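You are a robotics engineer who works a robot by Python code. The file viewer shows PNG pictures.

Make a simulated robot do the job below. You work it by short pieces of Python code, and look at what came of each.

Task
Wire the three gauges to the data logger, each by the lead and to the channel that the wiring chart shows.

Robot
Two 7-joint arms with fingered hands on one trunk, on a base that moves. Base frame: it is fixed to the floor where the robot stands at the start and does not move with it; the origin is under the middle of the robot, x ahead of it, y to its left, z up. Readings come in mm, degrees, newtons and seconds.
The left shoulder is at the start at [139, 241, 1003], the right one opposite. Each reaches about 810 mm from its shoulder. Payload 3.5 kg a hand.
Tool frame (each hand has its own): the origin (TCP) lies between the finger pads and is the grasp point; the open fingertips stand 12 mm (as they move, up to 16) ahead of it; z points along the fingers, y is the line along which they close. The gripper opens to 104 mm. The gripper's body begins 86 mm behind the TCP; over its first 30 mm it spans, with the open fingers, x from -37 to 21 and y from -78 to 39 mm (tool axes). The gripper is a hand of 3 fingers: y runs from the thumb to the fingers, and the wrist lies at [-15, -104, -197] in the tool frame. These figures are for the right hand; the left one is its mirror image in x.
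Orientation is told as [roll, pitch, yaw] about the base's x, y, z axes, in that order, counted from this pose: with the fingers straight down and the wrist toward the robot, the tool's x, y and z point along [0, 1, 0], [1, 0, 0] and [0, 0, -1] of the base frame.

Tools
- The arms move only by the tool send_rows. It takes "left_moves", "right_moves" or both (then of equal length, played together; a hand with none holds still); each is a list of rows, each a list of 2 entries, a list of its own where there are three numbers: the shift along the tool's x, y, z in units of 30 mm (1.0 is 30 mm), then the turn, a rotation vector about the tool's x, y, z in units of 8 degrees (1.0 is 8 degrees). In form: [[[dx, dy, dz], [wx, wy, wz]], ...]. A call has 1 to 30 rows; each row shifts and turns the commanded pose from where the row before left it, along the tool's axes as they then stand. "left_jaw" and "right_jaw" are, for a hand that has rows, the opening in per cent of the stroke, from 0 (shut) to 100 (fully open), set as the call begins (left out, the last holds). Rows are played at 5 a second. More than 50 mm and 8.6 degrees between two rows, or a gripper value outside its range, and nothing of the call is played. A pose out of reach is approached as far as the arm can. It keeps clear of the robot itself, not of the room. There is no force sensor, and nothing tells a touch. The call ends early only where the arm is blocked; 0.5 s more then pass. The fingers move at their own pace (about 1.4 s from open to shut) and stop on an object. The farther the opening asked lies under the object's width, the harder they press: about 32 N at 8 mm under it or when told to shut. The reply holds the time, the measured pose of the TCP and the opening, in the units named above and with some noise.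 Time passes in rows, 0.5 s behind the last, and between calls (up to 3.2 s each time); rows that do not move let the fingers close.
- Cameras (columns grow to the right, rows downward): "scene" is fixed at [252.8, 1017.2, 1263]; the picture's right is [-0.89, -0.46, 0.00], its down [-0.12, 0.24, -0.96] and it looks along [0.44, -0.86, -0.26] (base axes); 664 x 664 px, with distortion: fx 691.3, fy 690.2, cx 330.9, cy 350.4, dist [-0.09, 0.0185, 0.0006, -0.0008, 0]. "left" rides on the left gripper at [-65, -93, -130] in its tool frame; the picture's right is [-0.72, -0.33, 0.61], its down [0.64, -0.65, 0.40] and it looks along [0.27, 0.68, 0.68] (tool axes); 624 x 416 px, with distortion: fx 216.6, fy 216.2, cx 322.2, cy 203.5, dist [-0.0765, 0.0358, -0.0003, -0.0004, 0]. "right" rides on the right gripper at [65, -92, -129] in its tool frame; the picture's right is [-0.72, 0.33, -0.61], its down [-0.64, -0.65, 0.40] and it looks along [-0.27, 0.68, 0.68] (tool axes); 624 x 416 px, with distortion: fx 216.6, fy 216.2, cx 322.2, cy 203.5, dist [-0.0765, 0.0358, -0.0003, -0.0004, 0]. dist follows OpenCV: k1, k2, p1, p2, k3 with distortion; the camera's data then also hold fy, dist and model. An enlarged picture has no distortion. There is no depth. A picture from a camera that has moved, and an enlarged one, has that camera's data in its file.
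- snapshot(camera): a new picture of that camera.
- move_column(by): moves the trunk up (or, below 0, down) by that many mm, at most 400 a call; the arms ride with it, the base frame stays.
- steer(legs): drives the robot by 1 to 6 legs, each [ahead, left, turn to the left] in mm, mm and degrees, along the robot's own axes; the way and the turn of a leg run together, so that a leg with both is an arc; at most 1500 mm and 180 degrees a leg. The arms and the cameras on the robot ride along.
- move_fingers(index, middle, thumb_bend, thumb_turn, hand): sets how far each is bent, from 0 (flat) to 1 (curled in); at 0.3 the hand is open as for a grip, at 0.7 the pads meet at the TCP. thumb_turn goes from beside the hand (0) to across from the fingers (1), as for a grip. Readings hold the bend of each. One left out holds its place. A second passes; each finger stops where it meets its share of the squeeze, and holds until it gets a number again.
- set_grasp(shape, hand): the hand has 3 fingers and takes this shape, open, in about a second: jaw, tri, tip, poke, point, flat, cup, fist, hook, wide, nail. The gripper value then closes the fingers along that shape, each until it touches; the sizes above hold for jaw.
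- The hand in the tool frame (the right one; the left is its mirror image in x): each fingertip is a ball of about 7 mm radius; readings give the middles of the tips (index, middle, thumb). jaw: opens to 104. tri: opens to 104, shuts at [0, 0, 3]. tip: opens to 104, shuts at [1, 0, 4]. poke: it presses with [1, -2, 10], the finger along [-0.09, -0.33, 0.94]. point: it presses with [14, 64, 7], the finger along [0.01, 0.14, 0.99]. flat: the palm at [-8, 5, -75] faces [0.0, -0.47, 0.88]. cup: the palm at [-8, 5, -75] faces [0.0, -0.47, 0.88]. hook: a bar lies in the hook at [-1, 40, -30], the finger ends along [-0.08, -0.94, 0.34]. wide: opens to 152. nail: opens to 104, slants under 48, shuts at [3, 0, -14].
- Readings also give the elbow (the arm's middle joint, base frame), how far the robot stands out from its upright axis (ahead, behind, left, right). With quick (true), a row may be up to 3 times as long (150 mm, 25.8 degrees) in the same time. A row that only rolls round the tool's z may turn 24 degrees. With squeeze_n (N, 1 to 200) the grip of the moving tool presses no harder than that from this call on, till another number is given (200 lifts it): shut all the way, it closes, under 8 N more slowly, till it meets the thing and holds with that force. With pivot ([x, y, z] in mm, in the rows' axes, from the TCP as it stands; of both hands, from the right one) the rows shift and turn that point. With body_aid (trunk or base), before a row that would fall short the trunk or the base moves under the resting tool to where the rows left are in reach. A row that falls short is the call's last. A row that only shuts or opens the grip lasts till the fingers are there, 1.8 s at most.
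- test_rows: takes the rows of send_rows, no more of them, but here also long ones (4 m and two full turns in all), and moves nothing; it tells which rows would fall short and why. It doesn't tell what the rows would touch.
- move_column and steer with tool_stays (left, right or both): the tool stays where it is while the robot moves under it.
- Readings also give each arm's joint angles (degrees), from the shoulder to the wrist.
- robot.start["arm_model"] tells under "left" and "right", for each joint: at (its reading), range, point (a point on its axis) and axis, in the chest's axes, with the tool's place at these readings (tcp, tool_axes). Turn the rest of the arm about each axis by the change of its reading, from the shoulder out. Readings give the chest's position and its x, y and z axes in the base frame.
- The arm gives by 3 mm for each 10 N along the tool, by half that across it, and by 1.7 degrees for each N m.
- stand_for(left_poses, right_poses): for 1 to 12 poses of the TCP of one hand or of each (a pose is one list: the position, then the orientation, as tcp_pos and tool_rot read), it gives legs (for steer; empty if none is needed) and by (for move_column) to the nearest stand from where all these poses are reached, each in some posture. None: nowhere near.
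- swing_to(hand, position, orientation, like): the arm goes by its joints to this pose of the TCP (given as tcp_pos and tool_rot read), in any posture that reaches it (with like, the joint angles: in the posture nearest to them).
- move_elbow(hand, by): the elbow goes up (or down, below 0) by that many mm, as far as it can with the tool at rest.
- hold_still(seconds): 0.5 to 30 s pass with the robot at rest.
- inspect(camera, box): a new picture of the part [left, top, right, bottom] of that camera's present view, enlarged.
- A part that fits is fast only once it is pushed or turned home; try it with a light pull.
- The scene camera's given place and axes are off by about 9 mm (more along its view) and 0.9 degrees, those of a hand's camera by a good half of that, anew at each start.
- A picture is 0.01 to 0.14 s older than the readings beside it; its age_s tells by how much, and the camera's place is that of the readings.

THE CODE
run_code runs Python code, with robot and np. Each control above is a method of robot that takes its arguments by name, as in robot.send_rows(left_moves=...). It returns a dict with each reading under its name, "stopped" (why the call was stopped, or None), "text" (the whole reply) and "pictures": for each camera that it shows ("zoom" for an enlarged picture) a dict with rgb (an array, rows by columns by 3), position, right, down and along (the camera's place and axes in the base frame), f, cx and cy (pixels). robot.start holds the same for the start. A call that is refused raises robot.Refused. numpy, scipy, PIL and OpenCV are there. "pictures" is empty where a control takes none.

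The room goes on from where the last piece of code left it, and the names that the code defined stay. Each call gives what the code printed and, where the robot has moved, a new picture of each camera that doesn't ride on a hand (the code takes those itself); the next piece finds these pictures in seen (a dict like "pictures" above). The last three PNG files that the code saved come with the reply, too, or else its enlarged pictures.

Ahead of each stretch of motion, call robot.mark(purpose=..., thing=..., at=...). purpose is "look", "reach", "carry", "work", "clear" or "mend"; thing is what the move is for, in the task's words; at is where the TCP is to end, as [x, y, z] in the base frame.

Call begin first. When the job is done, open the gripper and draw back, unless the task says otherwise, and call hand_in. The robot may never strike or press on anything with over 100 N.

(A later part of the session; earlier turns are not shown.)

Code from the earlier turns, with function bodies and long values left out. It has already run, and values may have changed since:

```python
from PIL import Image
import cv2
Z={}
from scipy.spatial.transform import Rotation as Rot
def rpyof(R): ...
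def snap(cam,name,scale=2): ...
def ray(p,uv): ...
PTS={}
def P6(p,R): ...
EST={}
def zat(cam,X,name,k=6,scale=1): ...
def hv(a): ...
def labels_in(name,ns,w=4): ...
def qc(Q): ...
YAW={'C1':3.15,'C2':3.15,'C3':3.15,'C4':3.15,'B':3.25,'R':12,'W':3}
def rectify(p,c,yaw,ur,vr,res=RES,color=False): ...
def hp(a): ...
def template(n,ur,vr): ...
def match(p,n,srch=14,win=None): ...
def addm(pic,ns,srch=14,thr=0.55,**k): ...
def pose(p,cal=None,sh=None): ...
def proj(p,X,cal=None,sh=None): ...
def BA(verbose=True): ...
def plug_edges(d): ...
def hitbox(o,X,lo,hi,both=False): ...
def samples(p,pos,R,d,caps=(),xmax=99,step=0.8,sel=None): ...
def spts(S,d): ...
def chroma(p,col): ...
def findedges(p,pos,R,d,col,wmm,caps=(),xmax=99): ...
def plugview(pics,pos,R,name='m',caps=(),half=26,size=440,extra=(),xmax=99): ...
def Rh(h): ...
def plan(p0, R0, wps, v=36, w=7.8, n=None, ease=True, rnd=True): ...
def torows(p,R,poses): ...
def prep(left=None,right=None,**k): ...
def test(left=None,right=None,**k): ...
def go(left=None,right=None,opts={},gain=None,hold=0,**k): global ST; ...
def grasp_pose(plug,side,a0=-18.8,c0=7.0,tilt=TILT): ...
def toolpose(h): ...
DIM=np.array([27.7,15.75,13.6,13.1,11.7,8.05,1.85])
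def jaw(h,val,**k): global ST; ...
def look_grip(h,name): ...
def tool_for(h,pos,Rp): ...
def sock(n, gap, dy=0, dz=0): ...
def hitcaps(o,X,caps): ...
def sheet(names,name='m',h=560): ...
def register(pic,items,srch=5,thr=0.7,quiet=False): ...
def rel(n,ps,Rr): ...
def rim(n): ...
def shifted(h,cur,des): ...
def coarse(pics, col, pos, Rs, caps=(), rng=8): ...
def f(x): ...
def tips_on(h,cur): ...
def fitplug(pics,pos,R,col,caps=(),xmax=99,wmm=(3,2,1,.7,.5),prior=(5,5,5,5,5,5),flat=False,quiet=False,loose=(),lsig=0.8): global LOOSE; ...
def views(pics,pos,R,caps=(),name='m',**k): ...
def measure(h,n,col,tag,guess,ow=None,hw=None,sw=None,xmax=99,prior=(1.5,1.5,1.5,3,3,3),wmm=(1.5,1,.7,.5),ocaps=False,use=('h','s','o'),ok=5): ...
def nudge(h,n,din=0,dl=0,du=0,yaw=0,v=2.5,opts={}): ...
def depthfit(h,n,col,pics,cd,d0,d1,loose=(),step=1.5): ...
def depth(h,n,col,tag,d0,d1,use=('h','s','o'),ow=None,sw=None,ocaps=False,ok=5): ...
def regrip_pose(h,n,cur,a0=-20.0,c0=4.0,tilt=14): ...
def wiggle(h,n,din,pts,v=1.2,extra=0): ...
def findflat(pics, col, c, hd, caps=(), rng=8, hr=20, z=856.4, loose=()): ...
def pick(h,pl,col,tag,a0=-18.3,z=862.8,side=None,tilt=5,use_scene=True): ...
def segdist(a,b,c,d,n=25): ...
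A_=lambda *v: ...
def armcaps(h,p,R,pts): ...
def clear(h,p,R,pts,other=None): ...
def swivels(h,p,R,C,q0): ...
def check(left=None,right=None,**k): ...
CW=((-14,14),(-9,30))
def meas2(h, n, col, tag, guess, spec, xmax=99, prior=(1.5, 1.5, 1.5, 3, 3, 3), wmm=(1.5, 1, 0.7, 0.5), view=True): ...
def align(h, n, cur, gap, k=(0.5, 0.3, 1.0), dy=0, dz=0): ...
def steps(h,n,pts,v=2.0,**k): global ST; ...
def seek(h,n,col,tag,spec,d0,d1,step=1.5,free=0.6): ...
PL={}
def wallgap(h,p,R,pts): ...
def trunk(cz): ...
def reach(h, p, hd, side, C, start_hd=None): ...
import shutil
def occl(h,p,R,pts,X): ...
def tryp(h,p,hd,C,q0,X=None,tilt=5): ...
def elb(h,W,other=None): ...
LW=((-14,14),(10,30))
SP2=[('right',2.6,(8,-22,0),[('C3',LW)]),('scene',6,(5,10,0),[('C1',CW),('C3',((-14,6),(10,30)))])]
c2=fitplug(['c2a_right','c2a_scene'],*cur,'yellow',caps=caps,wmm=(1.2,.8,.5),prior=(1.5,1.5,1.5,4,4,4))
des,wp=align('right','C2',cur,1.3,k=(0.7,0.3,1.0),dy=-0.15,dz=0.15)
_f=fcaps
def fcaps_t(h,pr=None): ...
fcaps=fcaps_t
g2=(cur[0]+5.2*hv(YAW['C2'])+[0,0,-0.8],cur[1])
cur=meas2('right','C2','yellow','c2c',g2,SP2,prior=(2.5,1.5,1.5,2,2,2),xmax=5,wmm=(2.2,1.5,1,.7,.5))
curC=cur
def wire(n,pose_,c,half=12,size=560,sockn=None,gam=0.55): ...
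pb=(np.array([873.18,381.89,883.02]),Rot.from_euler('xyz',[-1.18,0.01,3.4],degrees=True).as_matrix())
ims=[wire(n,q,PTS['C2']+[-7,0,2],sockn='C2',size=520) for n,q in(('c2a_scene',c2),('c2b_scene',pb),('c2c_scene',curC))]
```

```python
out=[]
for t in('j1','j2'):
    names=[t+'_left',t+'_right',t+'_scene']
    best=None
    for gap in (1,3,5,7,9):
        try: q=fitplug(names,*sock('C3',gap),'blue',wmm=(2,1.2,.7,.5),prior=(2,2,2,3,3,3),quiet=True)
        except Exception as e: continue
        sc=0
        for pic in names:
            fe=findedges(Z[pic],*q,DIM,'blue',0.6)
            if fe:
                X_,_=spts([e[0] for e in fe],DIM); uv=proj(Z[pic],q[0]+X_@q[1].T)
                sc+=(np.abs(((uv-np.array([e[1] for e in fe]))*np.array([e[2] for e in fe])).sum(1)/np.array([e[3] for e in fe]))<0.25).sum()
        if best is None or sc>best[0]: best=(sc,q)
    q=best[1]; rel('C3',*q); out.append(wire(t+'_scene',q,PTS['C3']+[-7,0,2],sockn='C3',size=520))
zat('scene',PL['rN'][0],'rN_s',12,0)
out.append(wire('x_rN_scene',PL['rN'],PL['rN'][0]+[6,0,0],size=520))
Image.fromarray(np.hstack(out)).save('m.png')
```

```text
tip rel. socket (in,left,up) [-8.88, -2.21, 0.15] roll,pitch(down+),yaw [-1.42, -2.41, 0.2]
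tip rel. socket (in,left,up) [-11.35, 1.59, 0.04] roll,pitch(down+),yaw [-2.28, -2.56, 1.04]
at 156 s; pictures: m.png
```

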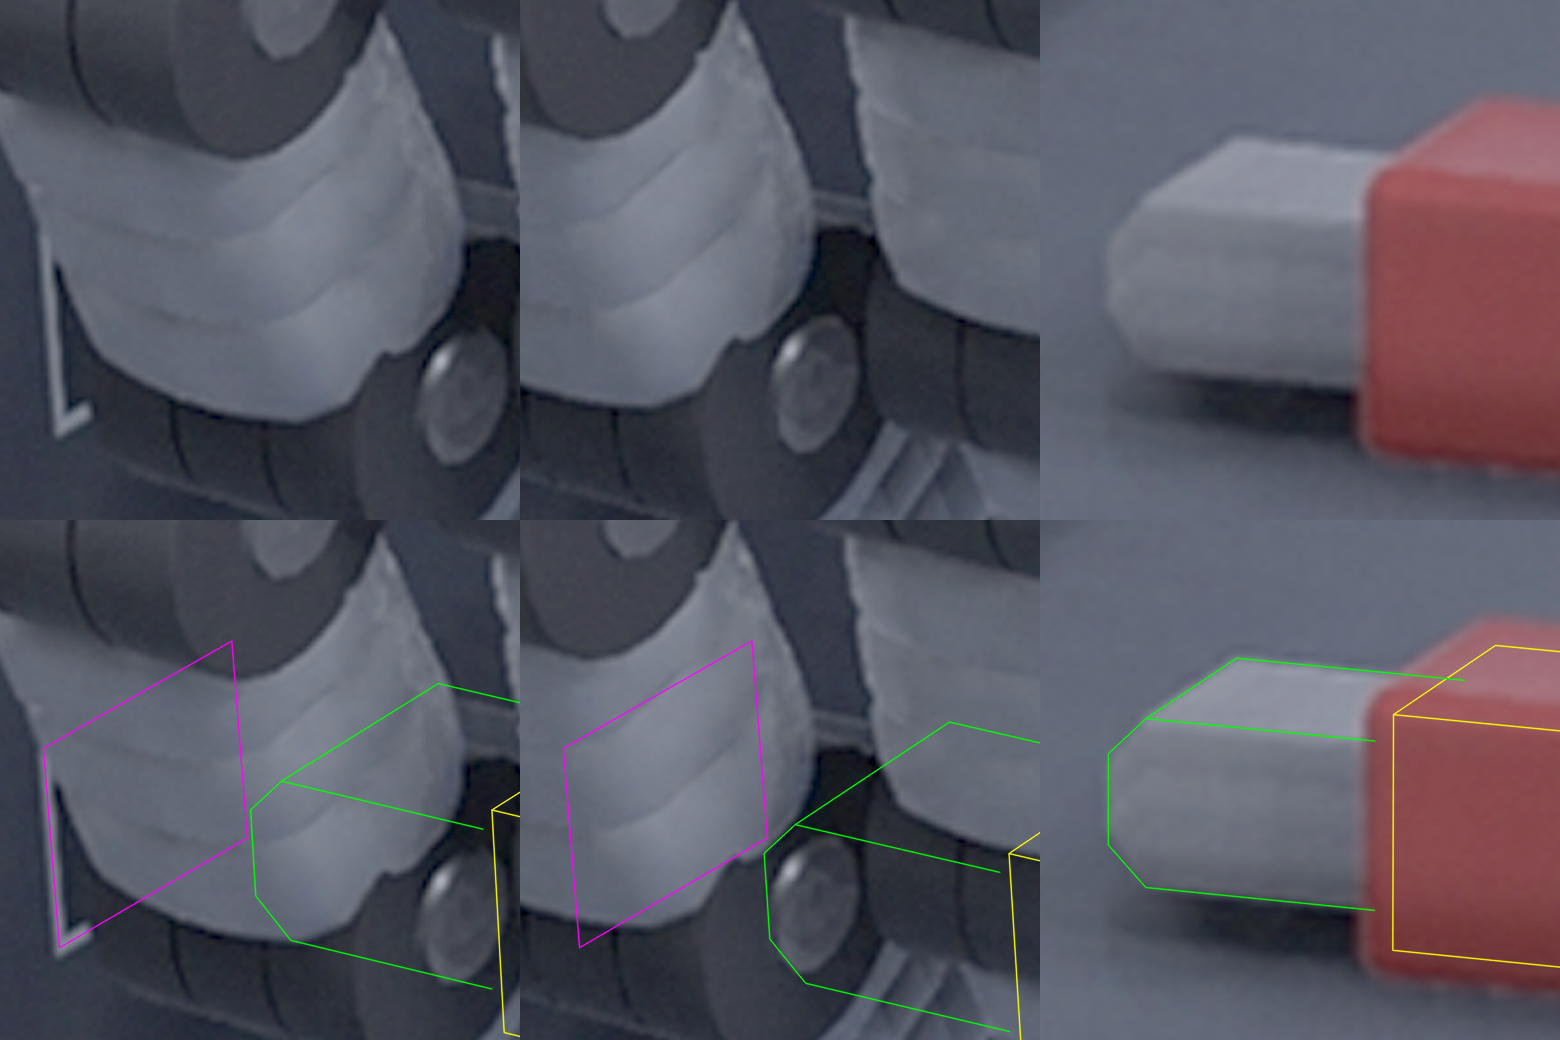

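```python
robot.mark(purpose='mend',thing='yellow plug at channel 2: nose caught on the rim',at=[854,382,889])
steps('right','C2',[(-2.5,0,0.3),(-5.0,0,0.9)])
g2=(curC[0]-2.5*hv(YAW['C2'])+[0,0,1.2],curC[1])
SP2=[('right',2.6,(8,-22,0),[('C3',LW)]),('scene',6,(5,10,0),[('C1',CW)])]
cur=meas2('right','C2','yellow','c2d',g2,SP2,prior=(2.5,1.5,1.5,2,3,3),wmm=(2.2,1.5,1,.7,.5))
```

```text
right meas-cmd [0.4 0.4 0.2]
t 156.7 stopped None base [308.6, 492.9, -2.1] chest [351.8, 493.1, 1206.7] out [630.0, 240.0, 437.0, 421.0]
right [853.7, 381.7, 888.4] [-2.4, -0.5, 91.9] w 11.5 q [89.8, 26.4, -101.6, 66.1, 125.7, -53.6, -71.2] elb [636.4, 133.6, 1161.1] tips [[5.4, 10.6, 4.7], [-10.8, 12.1, 3.8], [-0.4, -15.9, 2.6]]
["right joints allow a turn about the tool's z of: [30.0, -40.0]"]
 reg c2d_right C3 ((-14, 14), (10, 30)) 0.98 [1.23, -0.7]
 shot [0.76, -1.06, 0.3, 0.01, 0.01, -0.01]
 reg c2d_scene C1 ((-14, 14), (-9, 30)) 0.98 [-0.07, 0.1]
 shot [0.02, 0.02, 0.0, -0.0, 0.0, -0.0]
plug [870.08, 380.78, 879.51] roll,pitch,head [-0.27, 7.81, 0.56] n [48, 38] med 0.037 sd [0.15, 0.13, 0.11, 0.76, 0.34, 0.42] loose []
tip rel. socket (in,left,up) [-4.76, -1.56, -4.34] roll,pitch(down+),yaw [-0.27, 7.81, -2.69]
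tips in plug frame [[-21.8, 10.9, 0.8], [-6.1, 12.7, 4.5], [-15.8, -15.5, 3.6]]
in hand [-15.7  -0.8   9.2] [ 179.2  -10.2 -178.6]
at 157 s; pictures: scene, m.png
```

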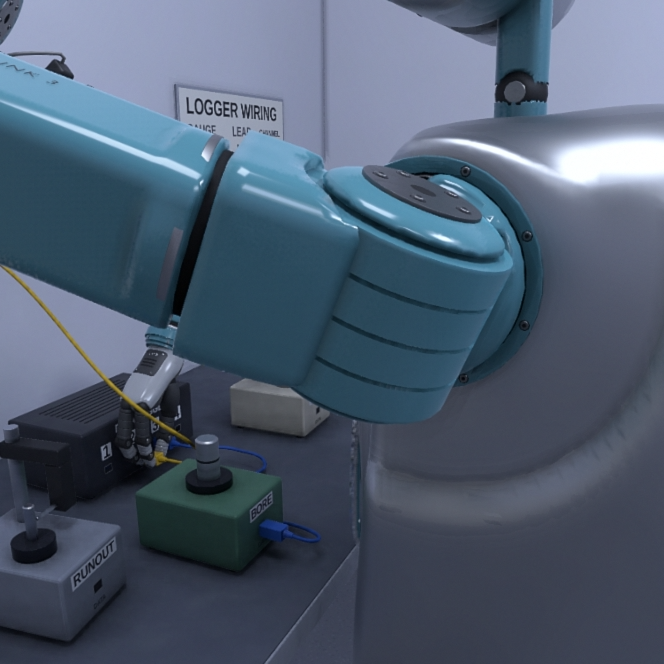

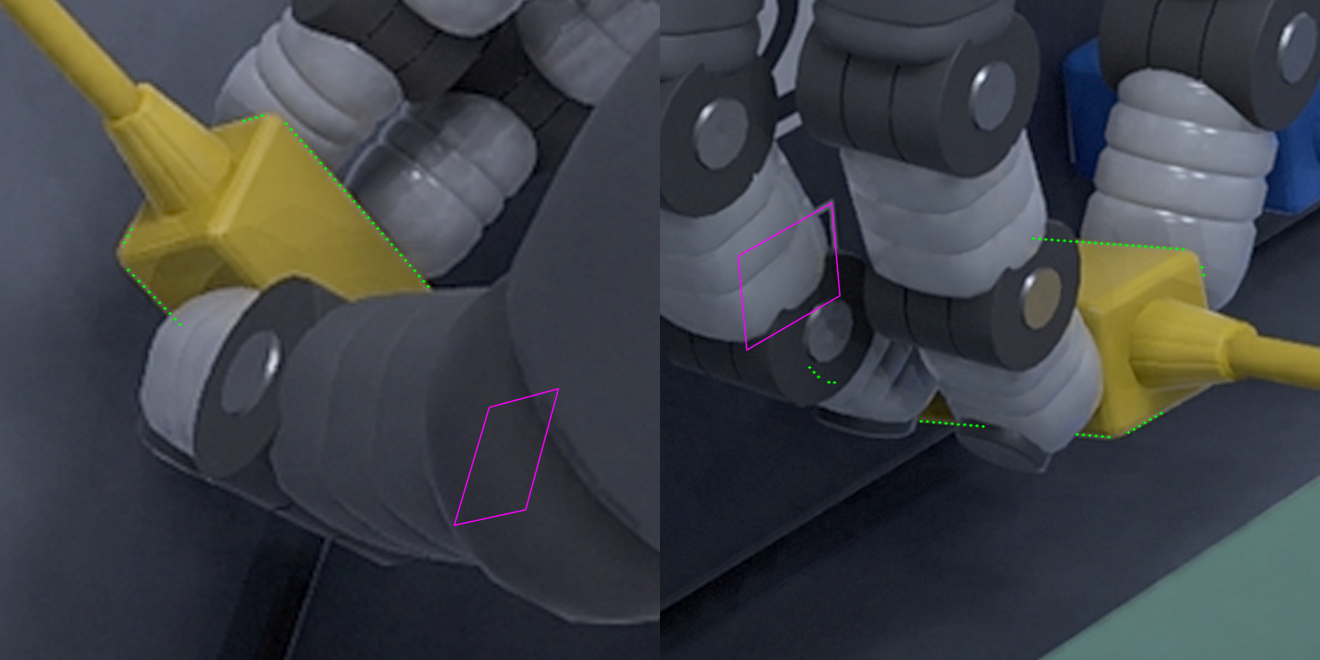

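```python
def trace(col,cams=('scene','right','left'),lo=(560,250,848),hi=(920,720,1230),res=4,need=2):
    P={c:snap(c,'tr_'+c,0) for c in cams}
    g=np.stack(np.meshgrid(*[np.arange(a,b,res) for a,b in zip(lo,hi)],indexing='ij'),-1).reshape(-1,3).astype(float)
    sc=np.zeros(len(g)); 
    for c,p in P.items():
        ch=chroma(p,col); m=(ch>0.35*np.percentile(ch,99.8)).astype(np.uint8); d=cv2.distanceTransform(1-m,cv2.DIST_L2,3)
        o,A=pose(p); dep=(g-o)@A[:,2]; ok=dep>40; uv=np.full((len(g),2),-9.); uv[ok]=proj(p,g[ok]); H,W=m.shape
        ang=np.linalg.norm((g-o)@A[:,:2],axis=1)/np.maximum(dep,1)
        ok&=(uv[:,0]>0)&(uv[:,0]<W-1)&(uv[:,1]>0)&(uv[:,1]<H-1)&(ang<2)
        dd=np.full(len(g),99.); dd[ok]=d[uv[ok,1].round().astype(int),uv[ok,0].round().astype(int)]*dep[ok]/p['f']
        sc+=dd<1.8
    return g[sc>=need]
G=trace('yellow')
import matplotlib
```

```text
Traceback (most recent call last):
  File "code121", line 14, in <module>
    import matplotlib
ModuleNotFoundError: No module named 'matplotlib'
at 157 s; pictures: none, as the robot has not moved
```

```python
for z in range(872,1210,16):
    m=G[(G[:,2]>=z)&(G[:,2]<z+16)]
    if len(m): print(z,len(m),np.round(np.median(m,0)),m[:,:2].min(0),m[:,:2].max(0))
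sheet(['tr_right','tr_left'],'m',600)
```

```text
872 77 [844. 378. 880.] [808. 370.] [860. 390.]
888 43 [844. 378. 888.] [808. 370.] [856. 390.]
904 56 [828. 358. 912.] [804. 350.] [844. 366.]
920 8 [836. 358. 920.] [828. 354.] [844. 362.]
952 7 [832. 410. 956.] [700. 406.] [832. 510.]
968 4 [752. 502. 974.] [712. 414.] [832. 534.]
984 1 [756. 482. 988.] [756. 482.] [756. 482.]
1032 4 [ 760.  534. 1044.] [760. 534.] [764. 538.]
1048 27 [ 768.  538. 1056.] [760. 534.] [784. 538.]
1064 34 [ 788.  538. 1072.] [772. 534.] [804. 542.]
1080 29 [ 808.  538. 1088.] [792. 534.] [820. 538.]
1096 24 [ 820.  538. 1104.] [804. 538.] [832. 542.]
1112 29 [ 836.  538. 1116.] [820. 538.] [848. 542.]
1128 22 [ 852.  544. 1136.] [840. 542.] [860. 550.]
1144 24 [ 860.  550. 1148.] [852. 546.] [872. 558.]
1160 8 [ 868.  558. 1160.] [864. 554.] [876. 562.]
at 157 s; pictures: m.png
```

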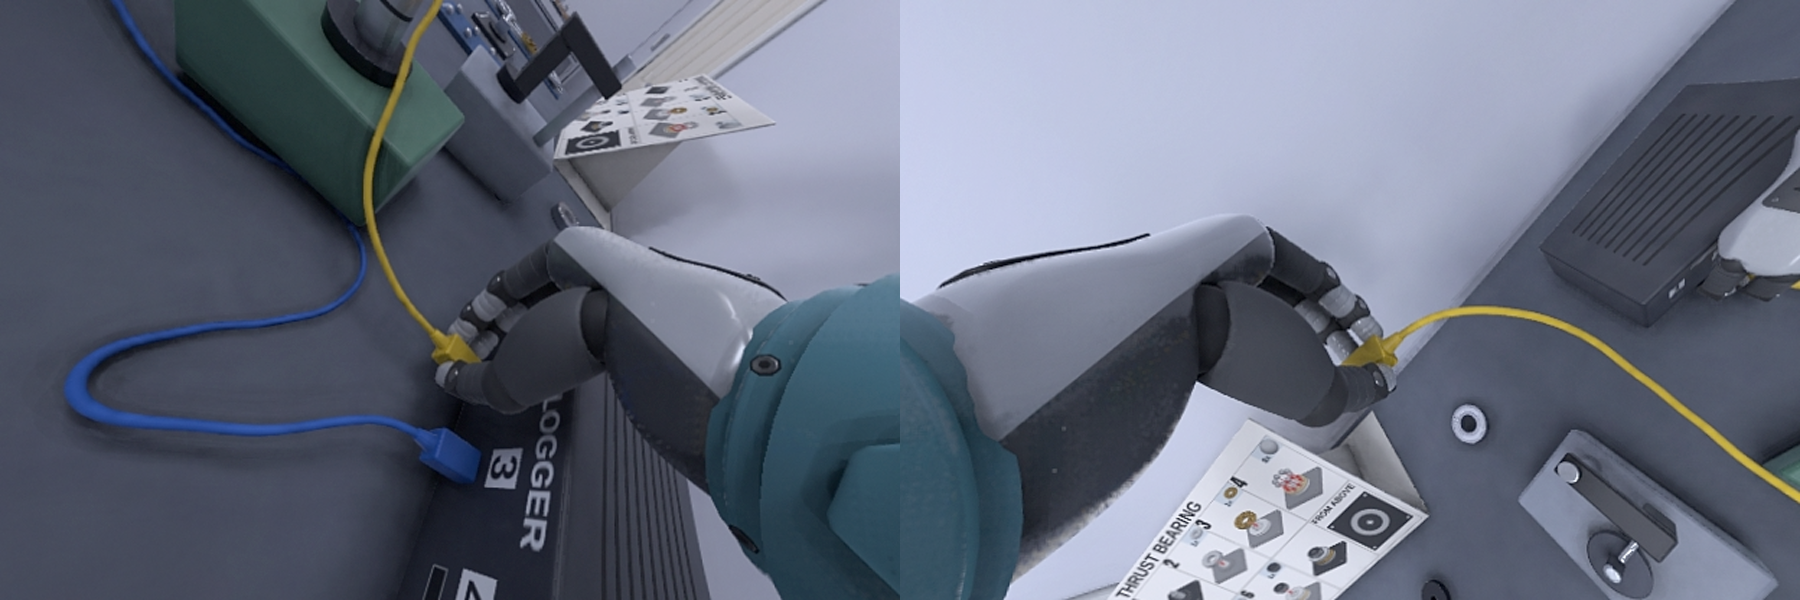

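```python
a=zat('scene',np.array([720,450,940.]),'t_s',5,0); b=zat('right',np.array([735,450,935.]),'t_r',2.2,0); sheet(['t_s','t_r'],'m',660)
ps=Z['tr_scene']; pr=Z['tr_right']; ch=chroma(ps,'yellow'); m=ch>0.4*np.percentile(ch,99.9); d=cv2.distanceTransform((~m).astype(np.uint8),cv2.DIST_L2,3)
for uv in [(440,2),(415,50),(400,85),(385,120),(368,190),(378,250),(405,305),(430,335)]:
    o,v=ray(pr,np.array(uv)/1.442); T=np.arange(100,330,1.); X=o+T[:,None]*v; q=proj(ps,X); ok=(q>0).all(1)&(q<663).all(1)
    dd=np.where(ok,d[np.clip(q[:,1],0,663).astype(int),np.clip(q[:,0],0,663).astype(int)],99); i=dd.argmin(); print(uv,np.round(X[i]),dd[i],np.round(q[i]))
```

```text
(440, 2) [701. 502. 960.] 0.955 [182. 462.]
(415, 50) [722. 447. 952.] 10.2522 [199. 446.]
(400, 85) [732. 426. 944.] 14.1986 [204. 444.]
(385, 120) [741. 407. 937.] 17.6043 [208. 442.]
(368, 190) [758. 383. 921.] 19.3879 [209. 445.]
(378, 250) [779. 369. 914.] 12.8293 [203. 443.]
(405, 305) [810. 379. 886.] 0.0 [181. 462.]
(430, 335) [822. 357. 911.] 0.0 [183. 436.]
at 157 s; pictures: m.png
```

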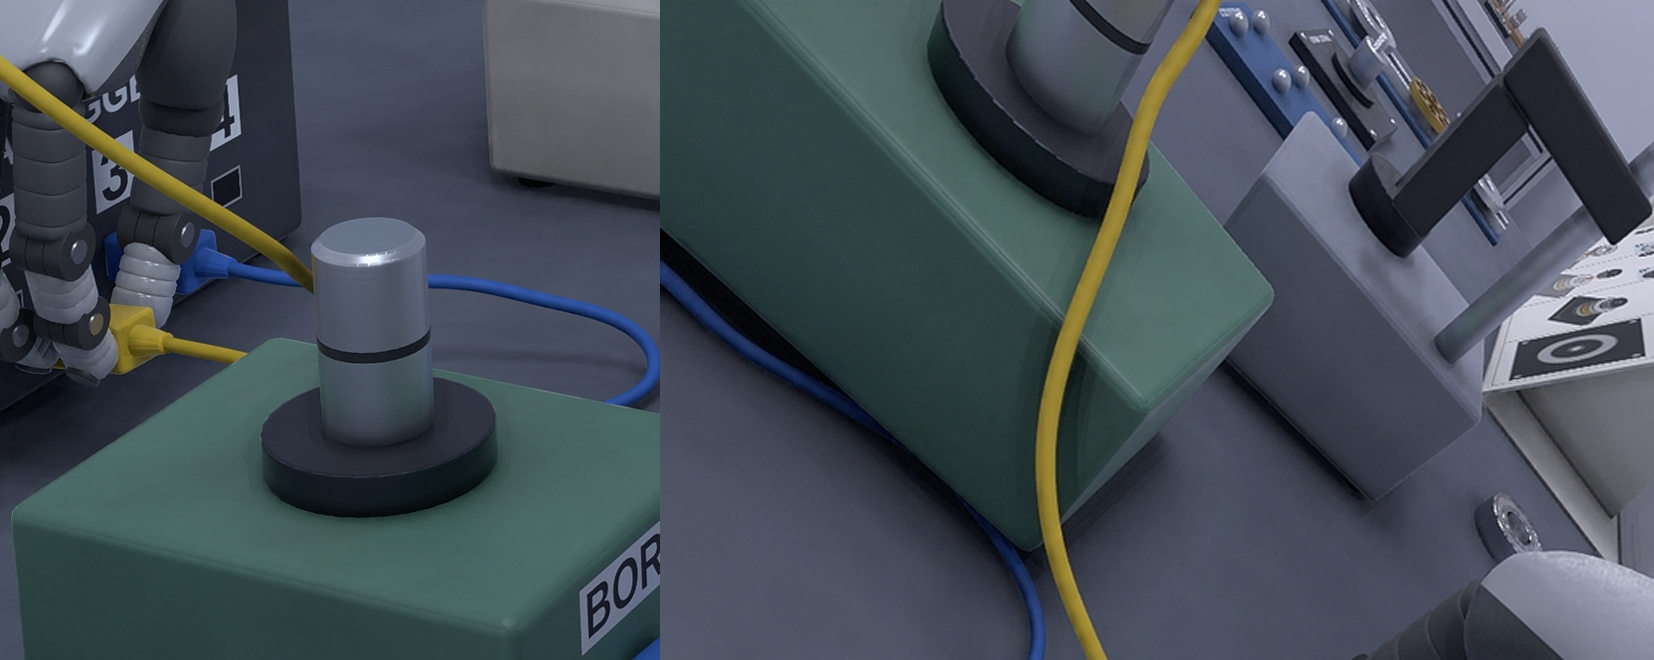

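```python
robot.mark(purpose='work',thing='yellow plug into channel 2',at=[868,382,888])
des,wp=align('right','C2',cur,1.4,k=(0.0,0.9,0.0),dy=-0.3,dz=0.2)
print(np.round(wp[0]-EST['right'][0],2),rpyof(wp[1]))
r=go(right=[wp],v=2.5,w=2.5)
cur=meas2('right','C2','yellow','c2e',des,SP2,prior=(1.5,1.5,1.5,2,2,2))
shutil.copy('m.png','m0.png')
Image.fromarray(wire('c2e_scene',cur,PTS['C2']+[-7,0,2],sockn='C2',size=520)).save('m.png')
```

```text
[2.2 1.4 0.8] [-9.4 -0.4 92.2]
right meas-cmd [ 0.4 -0.2 -0.3] [-0.2 -0.1 -0. ]
t 158.0 stopped None base [308.6, 492.9, -2.1] chest [351.9, 493.1, 1206.5] out [630.0, 240.0, 437.0, 439.0]
right [855.9, 382.5, 888.7] [-9.5, -0.6, 92.3] w 11.5 q [91.4, 29.9, -104.0, 74.6, 121.8, -44.6, -70.0] elb [629.2, 115.8, 1169.3] tips [[5.4, 10.6, 4.7], [-10.8, 12.1, 3.8], [-0.4, -15.9, 2.6]]
["right joints allow a turn about the tool's z of: [20.0, -60.0]"]
 reg c2e_right C3 ((-14, 14), (10, 30)) 0.98 [0.99, -1.87]
 shot [1.65, -0.72, 0.26, 0.01, 0.01, -0.01]
 reg c2e_scene C1 ((-14, 14), (-9, 30)) 0.99 [-0.06, 0.07]
 shot [0.02, 0.01, 0.0, -0.0, 0.0, -0.0]
plug [872.96, 382.34, 881.11] roll,pitch,head [-1.23, 4.91, 0.33] n [50, 38] med 0.04 sd [0.12, 0.13, 0.11, 0.81, 0.35, 0.41] loose []
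tip rel. socket (in,left,up) [-1.73, -0.23, -2.08] roll,pitch(down+),yaw [-1.23, 4.91, -2.93]
tips in plug frame [[-22.1, 10.7, 0.5], [-6.7, 12.6, 5.4], [-16.1, -15.7, 3.2]]
in hand [-15.6  -0.9  10.2] [ 177.8  -14.4 -177.9]
at 158 s; pictures: scene, m0.png, m.png
```

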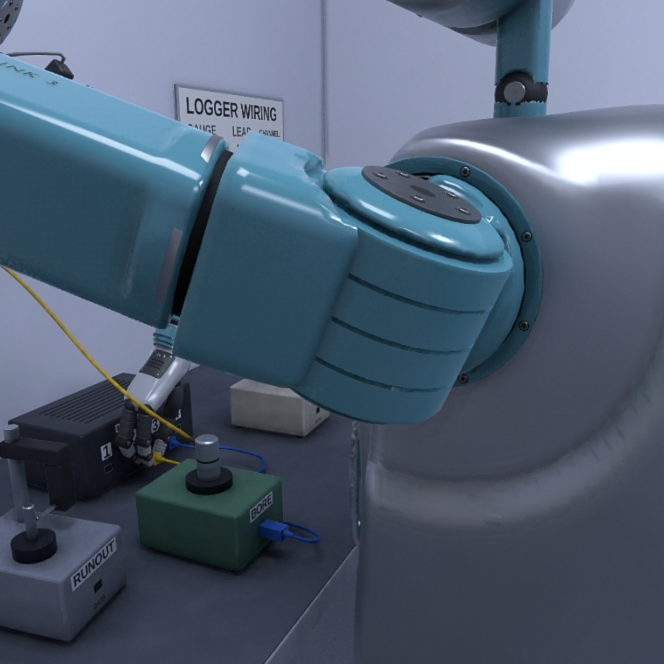

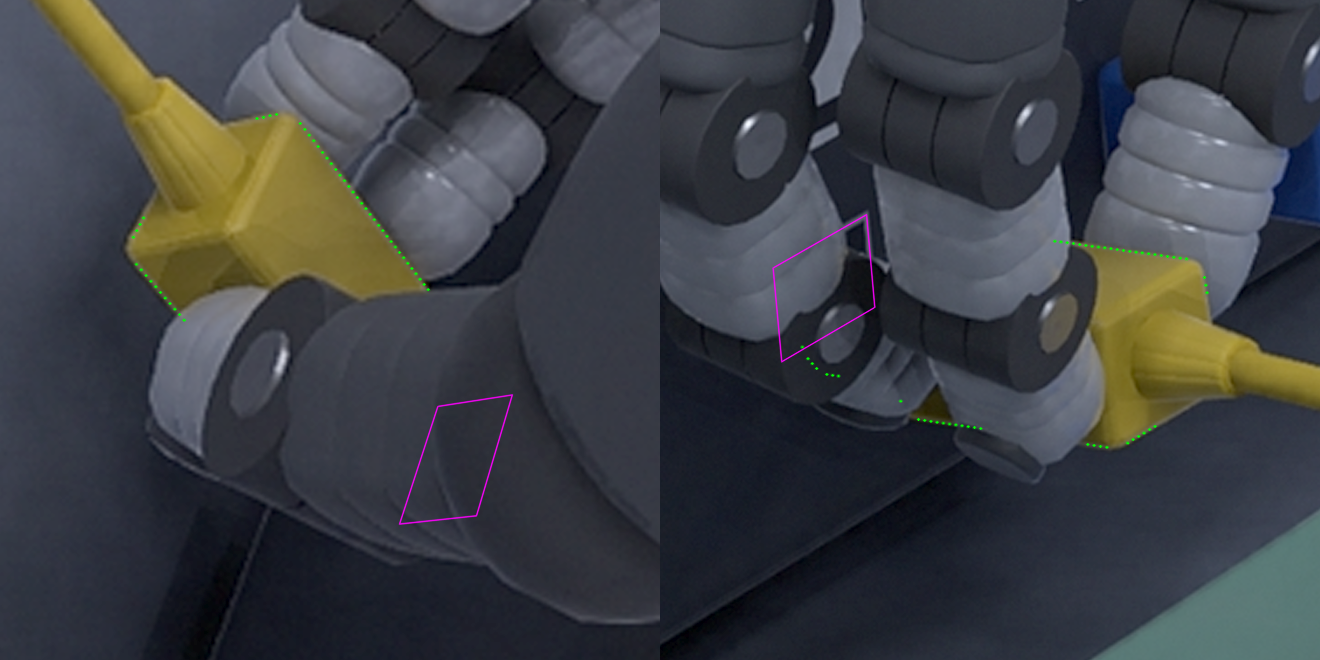

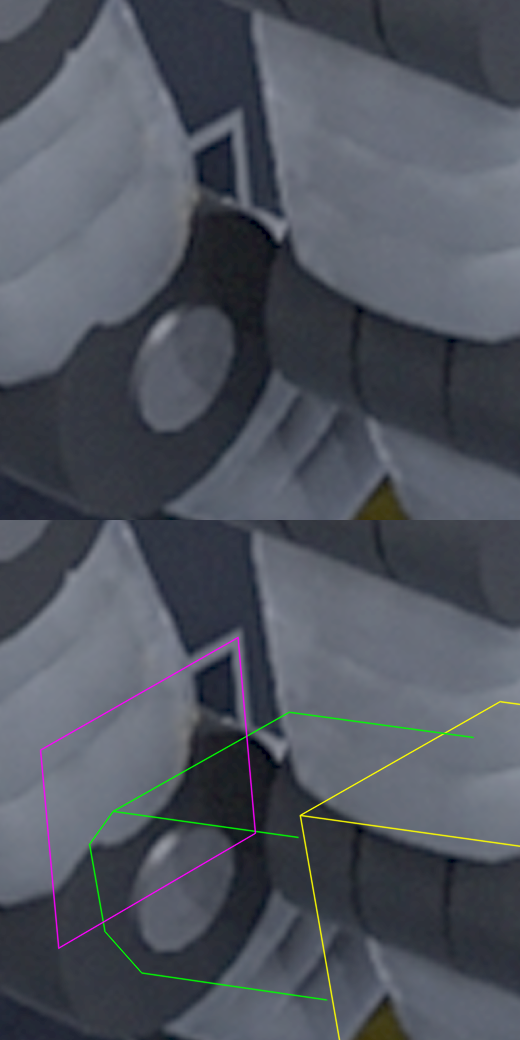

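```python
steps('right','C2',[(0.3,0,2.9),(1.5,-0.1,3.1),(2.4,-0.1,3.1),(2.6,0.6,3.1),(2.8,1.3,3.1),(3.1,1.9,3.0),(4.0,1.5,2.7),(5.0,0.8,2.3)])
g2=(cur[0]+4.0*hv(YAW['C2'])+[0,0.5,1.8],cur[1])
cur=meas2('right','C2','yellow','c2f',g2,SP2,prior=(2.5,1.5,1.5,2,3,3),xmax=5,wmm=(2.2,1.5,1,.7,.5))
shutil.copy('m.png','m0.png')
Image.fromarray(wire('c2f_scene',cur,PTS['C2']+[-7,0,2],sockn='C2',size=520)).save('m.png')
```

```text
right meas-cmd [-0.6  2.   1. ]
t 159.7 stopped None base [308.6, 492.9, -2.1] chest [351.9, 493.1, 1206.5] out [630.0, 240.0, 437.0, 436.0]
right [859.9, 385.8, 892.3] [-9.4, -0.6, 92.4] w 11.5 q [91.4, 29.2, -103.3, 73.4, 121.9, -45.5, -70.2] elb [632.3, 117.7, 1168.7] tips [[5.4, 10.6, 4.7], [-10.8, 12.1, 3.8], [-0.4, -15.9, 2.6]]
["right joints allow a turn about the tool's z of: [20.0, -60.0]"]
 reg c2f_right C3 ((-14, 14), (10, 30)) 0.98 [0.43, -1.54]
 shot [1.22, -0.26, 0.12, 0.01, 0.01, -0.01]
 reg c2f_scene C1 ((-14, 14), (-9, 30)) 0.99 [-0.02, -0.01]
 shot [0.0, -0.01, 0.0, 0.0, 0.0, 0.0]
plug [875.74, 383.88, 883.93] roll,pitch,head [-1.51, 6.98, -0.05] n [51, 38] med 0.051 sd [0.17, 0.14, 0.11, 0.83, 0.35, 0.45] loose []
tip rel. socket (in,left,up) [1.08, 1.08, 0.27] roll,pitch(down+),yaw [-1.51, 6.98, -3.3]
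tips in plug frame [[-21.1, 11.1, 0.4], [-5.9, 13.1, 5.9], [-15.0, -15.3, 3.3]]
in hand [-14.3  -1.4  10.6] [ 177.5  -16.3 -177.4]
at 160 s; pictures: scene, m0.png, m.png
```

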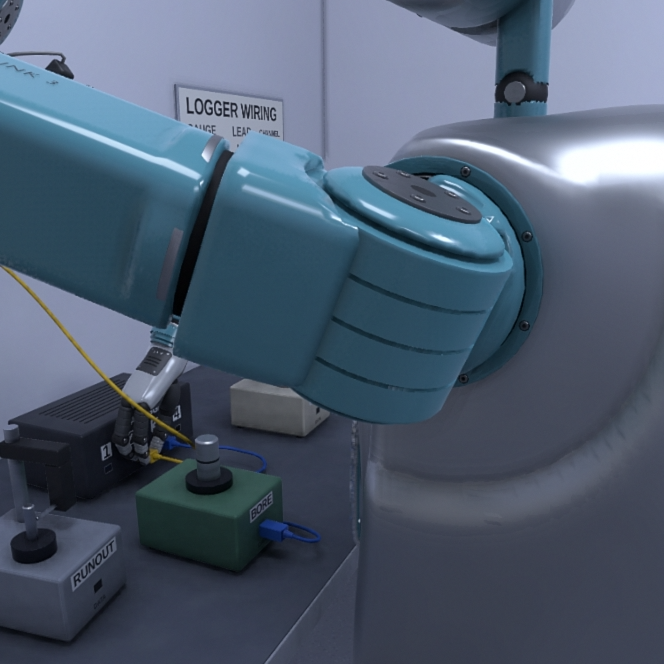

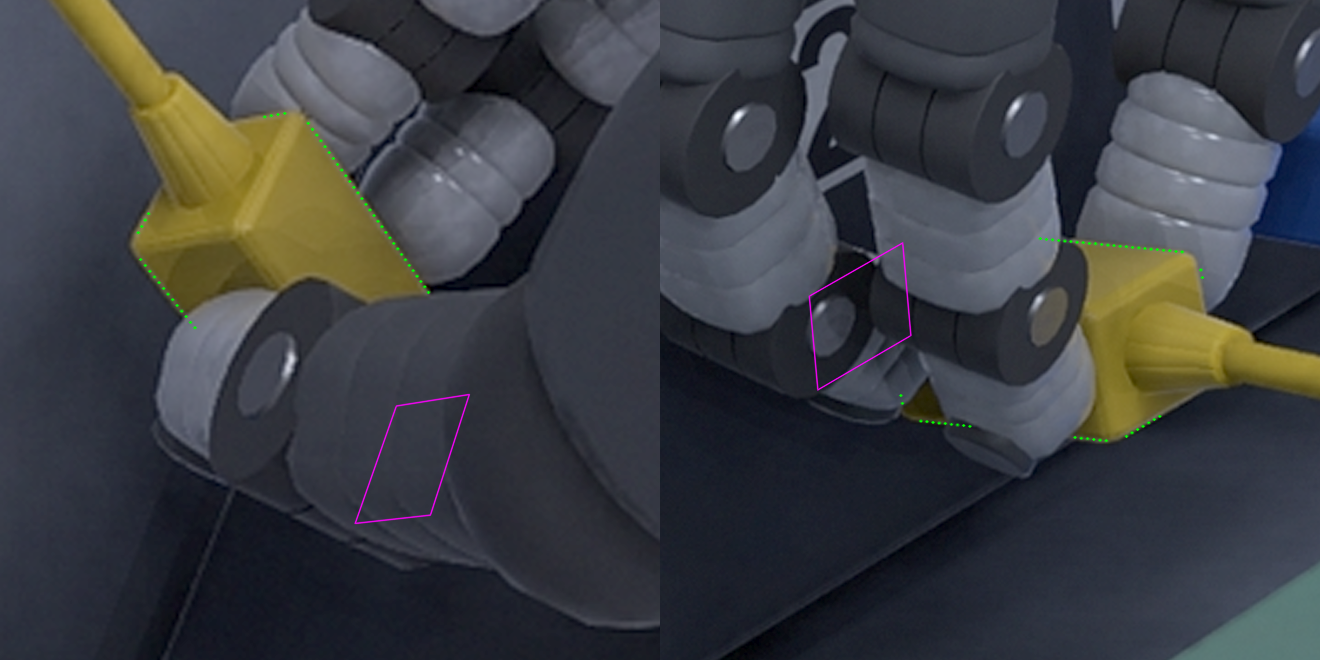

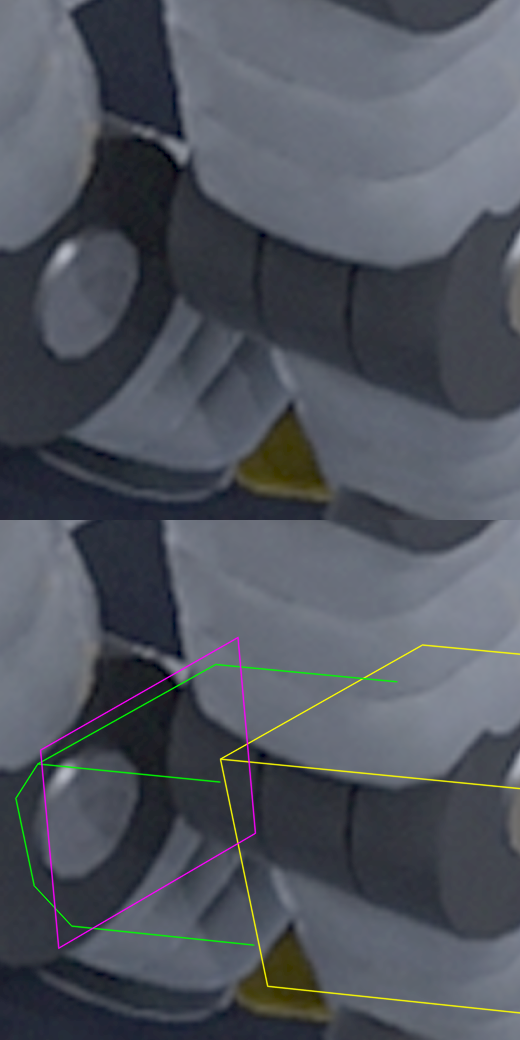

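```python
steps('right','C2',[(0.4,-1.0,-1.2),(0.9,-1.8,-2.4),(1.8,-2.3,-3.2),(3.0,-2.5,-3.5)])
g2=(sock('C2',-3.0,0.5,0.3)[0],Rh(YAW['C2'])@Rot.from_euler('xyz',[-1,3,-1],degrees=True).as_matrix())
cur=meas2('right','C2','yellow','c2g',g2,SP2,prior=(2.5,1.5,1.5,2,3,3),xmax=5,wmm=(2.2,1.5,1,.7,.5))
```

```text
right meas-cmd [-0.6  0.4 -0.1]
t 160.7 stopped None base [308.6, 492.9, -2.1] chest [351.9, 493.2, 1206.4] out [630.0, 240.0, 437.0, 434.0]
right [863.0, 381.9, 887.7] [-9.5, -0.5, 92.3] w 12.5 q [90.5, 28.9, -102.8, 71.7, 122.2, -46.0, -71.6] elb [634.3, 119.1, 1164.4] tips [[5.4, 10.6, 4.7], [-10.8, 12.1, 3.8], [-0.4, -15.9, 2.6]]
["right joints allow a turn about the tool's z of: [20.0, -50.0]"]
 reg c2g_right C3 ((-14, 14), (10, 30)) 0.98 [0.96, -0.72]
 shot [0.77, -0.76, 0.27, 0.01, 0.01, -0.01]
 reg c2g_scene C1 ((-14, 14), (-9, 30)) 0.99 [-0.02, -0.01]
 shot [0.0, -0.01, 0.0, 0.0, 0.0, 0.0]
plug [876.63, 382.15, 882.17] roll,pitch,head [1.58, -0.21, 4.29] n [57, 43] med 0.035 sd [0.12, 0.13, 0.13, 0.8, 0.39, 0.4] loose []
tip rel. socket (in,left,up) [1.99, 0.28, 0.14] roll,pitch(down+),yaw [1.58, -0.21, 1.03]
tips in plug frame [[-17.1, 11.1, -0.2], [-1.3, 12.1, 3.3], [-12.7, -15.5, 3.3]]
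in hand [-11.9   0.1   7.5] [-178.6   -9.3  178. ]
at 161 s; pictures: scene, m.png
```

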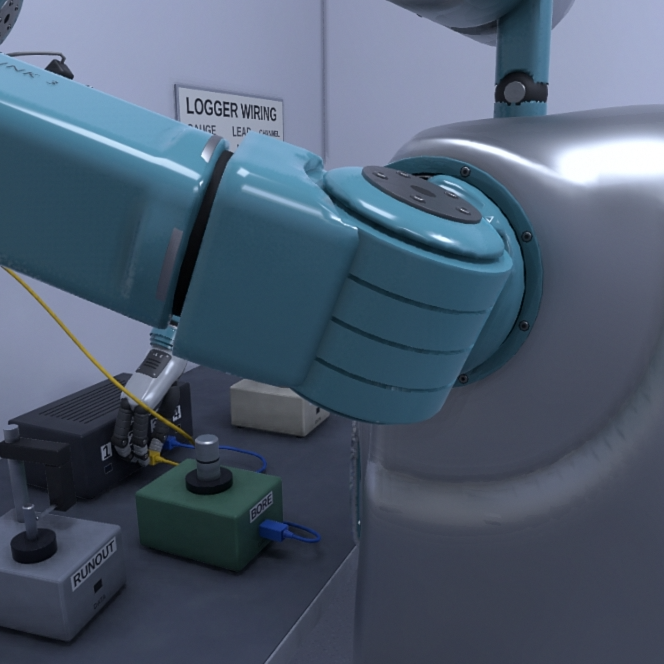

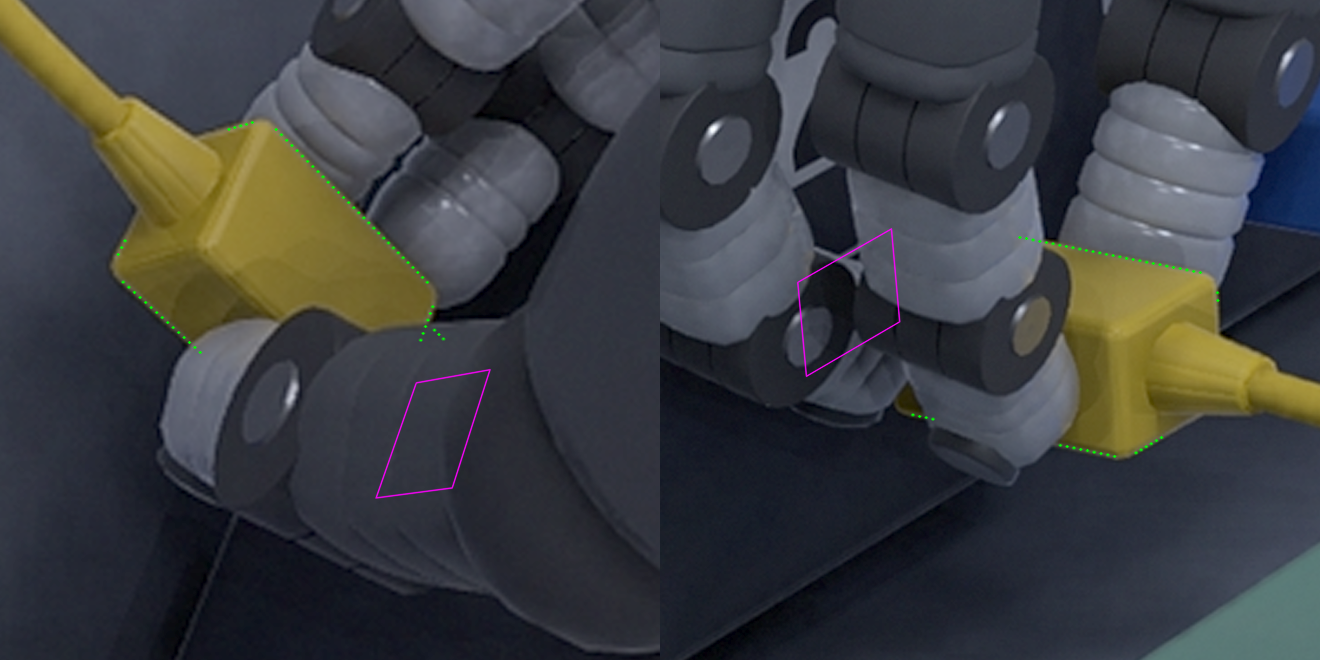

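```python
jaw('right',7.5)
steps('right','C2',[(1.4,0,0),(2.8,-0.1,0),(4.2,-0.3,0),(5.4,-0.5,0)])
cur=seek('right','C2','yellow','c2h',SP2,1.5,7.5,free=0.8)
```

```text
t 161.7 stopped None base [308.6, 492.9, -2.1] chest [351.9, 493.2, 1206.5] out [629.0, 240.0, 437.0, 434.0]
right [862.7, 382.1, 887.6] [-9.5, -0.7, 92.5] w 9.8 q [90.5, 28.9, -102.8, 71.7, 122.2, -46.0, -71.6] elb [634.3, 119.1, 1164.4] tips [[5.0, 9.0, 4.1], [-10.6, 12.2, 4.2], [-0.4, -13.1, 3.4]]
["right joints allow a turn about the tool's z of: [20.0, -50.0]"]
right meas-cmd [-1.2  1.  -0.4]
t 163.0 stopped None base [308.6, 492.9, -2.1] chest [351.7, 493.2, 1206.5] out [629.0, 240.0, 437.0, 428.0]
right [867.8, 382.3, 887.4] [-9.3, -0.6, 92.5] w 9.3 q [90.1, 27.9, -102.0, 69.5, 122.8, -47.3, -72.7] elb [634.7, 126.4, 1164.2] tips [[6.3, 10.0, 4.4], [-10.6, 12.2, 4.2], [1.7, -14.0, 2.6]]
["right joints allow a turn about the tool's z of: [20.0, -50.0]"]
plug [880.31, 383.06, 882.27] roll,pitch,head [1.29, 1.39, 3.76] n [53, 42] med 0.09 sd [0.14, 0.13, 0.12, 0.79, 0.36, 0.41] loose []
tip rel. socket (in,left,up) [5.71, 0.86, -0.12] roll,pitch(down+),yaw [1.29, 1.39, 0.5]
gap body-face 7.39 loose []
tips in plug frame [[-17.5, 9.3, -0.5], [-0.9, 11.2, 2.8], [-13.8, -14.7, 2.4]]
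in hand [-11.2   1.    7.3] [-179.1  -10.7  178.7]
at 163 s; pictures: scene, m.png
```

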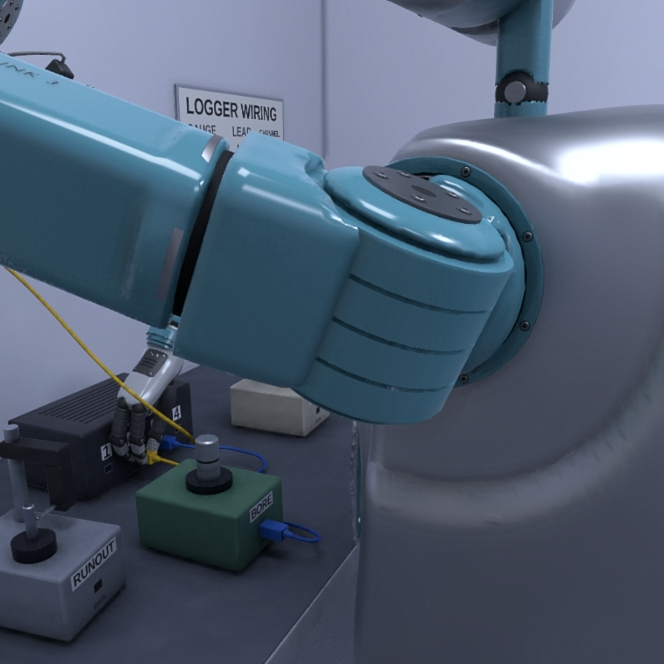

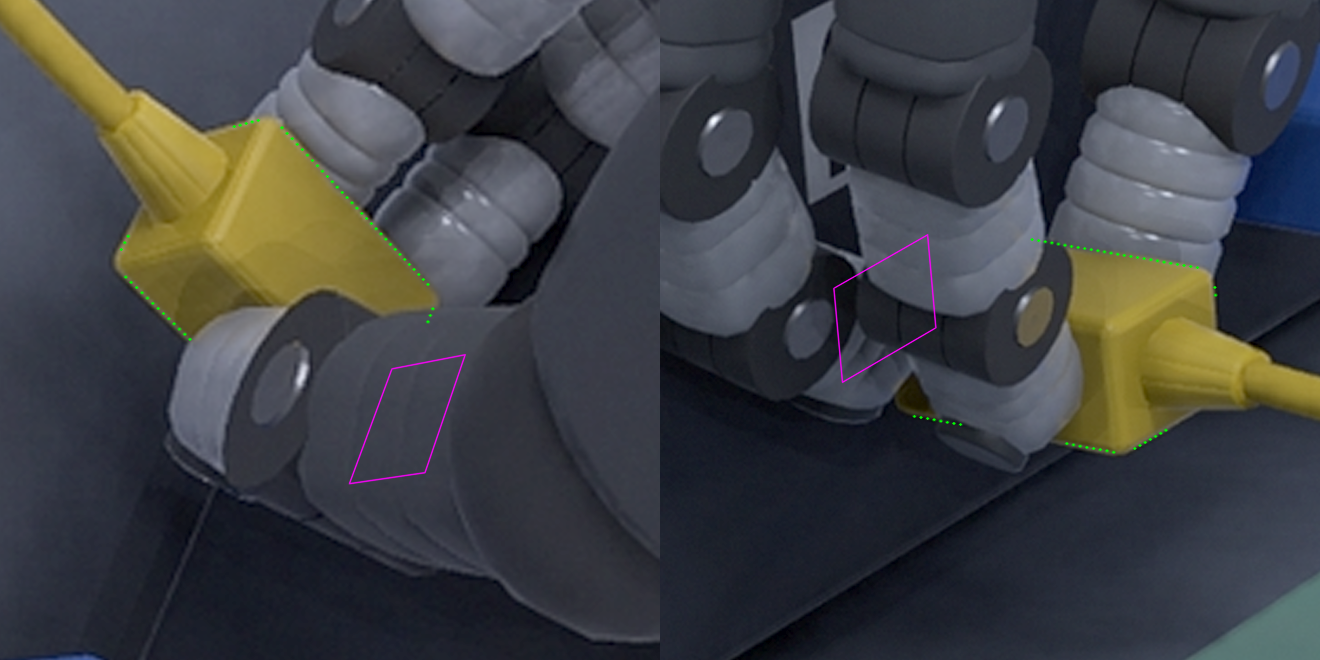

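```python
steps('right','C2',[(-1.6,0,0)])
jaw('right',25)
c_=(sock('C2',-5.7,0.2,0)[0],Rh(YAW['C2']))
gp,gR=regrip_pose('right','C2',c_,a0=-20.5,c0=3.5,tilt=13); print(gp,np.round(gp-EST['right'][0],1))
r=go(right=[(gp,gR)],v=4,w=2.5)
cur=seek('right','C2','yellow','c2i',SP2,3,7.5,free=0.8)
```

```text
right meas-cmd [-0.3  0.1  1.5]
t 163.8 stopped None base [308.6, 492.9, -2.1] chest [351.7, 493.3, 1206.5] out [629.0, 240.0, 437.0, 430.0]
right [867.1, 381.3, 889.3] [-9.6, -0.6, 92.5] w 9.2 q [90.2, 28.2, -102.1, 70.0, 122.5, -47.0, -72.5] elb [632.5, 124.3, 1161.8] tips [[6.3, 10.0, 4.4], [-10.6, 12.2, 4.2], [0.2, -13.7, 3.5]]
["right joints allow a turn about the tool's z of: [20.0, -50.0]"]
t 165.5 stopped None base [308.6, 492.9, -2.1] chest [351.9, 493.1, 1206.5] out [629.0, 240.0, 437.0, 430.0]
right [867.6, 381.2, 887.7] [-9.6, -0.6, 92.5] w 25.6 q [90.2, 28.2, -102.1, 70.0, 122.5, -47.0, -72.5] elb [632.5, 124.3, 1161.8] tips [[6.0, 20.3, 4.6], [-10.3, 21.7, 3.9], [0.0, -21.6, 2.5]]
["right joints allow a turn about the tool's z of: [20.0, -50.0]"]
[859.9 381.4 885.6] [-7.6  0.2 -2.3]
right meas-cmd [-0.4 -1.2 -0.8] [-0.   0.4  0.3]
t 166.4 stopped None base [308.6, 492.9, -2.1] chest [351.9, 493.1, 1206.8] out [629.0, 240.0, 437.0, 443.0]
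right [859.5, 380.2, 884.8] [-12.6, -0.1, 93.0] w 25.6 q [91.7, 30.6, -105.3, 76.2, 120.5, -41.4, -71.2] elb [627.4, 114.5, 1172.5] tips [[6.0, 20.3, 4.6], [-10.3, 21.7, 3.9], [0.0, -21.6, 2.5]]
["right joints allow a turn about the tool's z of: [20.0, -110.0]"]
plug [880.33, 382.96, 882.92] roll,pitch,head [0.78, 0.34, 3.24] n [61, 32] med 0.029 sd [0.12, 0.14, 0.13, 0.89, 0.39, 0.44] loose []
tip rel. socket (in,left,up) [5.73, 0.63, 0.77] roll,pitch(down+),yaw [0.78, 0.34, -0.02]
gap body-face 7.37 loose []
tips in plug frame [[-25.4, 19.2, -3.5], [-9.7, 20.5, 0.8], [-20.2, -22.7, 0.4]]
in hand [-19.6   1.2   7.1] [-179.3  -12.9  179.8]
at 166 s; pictures: scene, m.png
```

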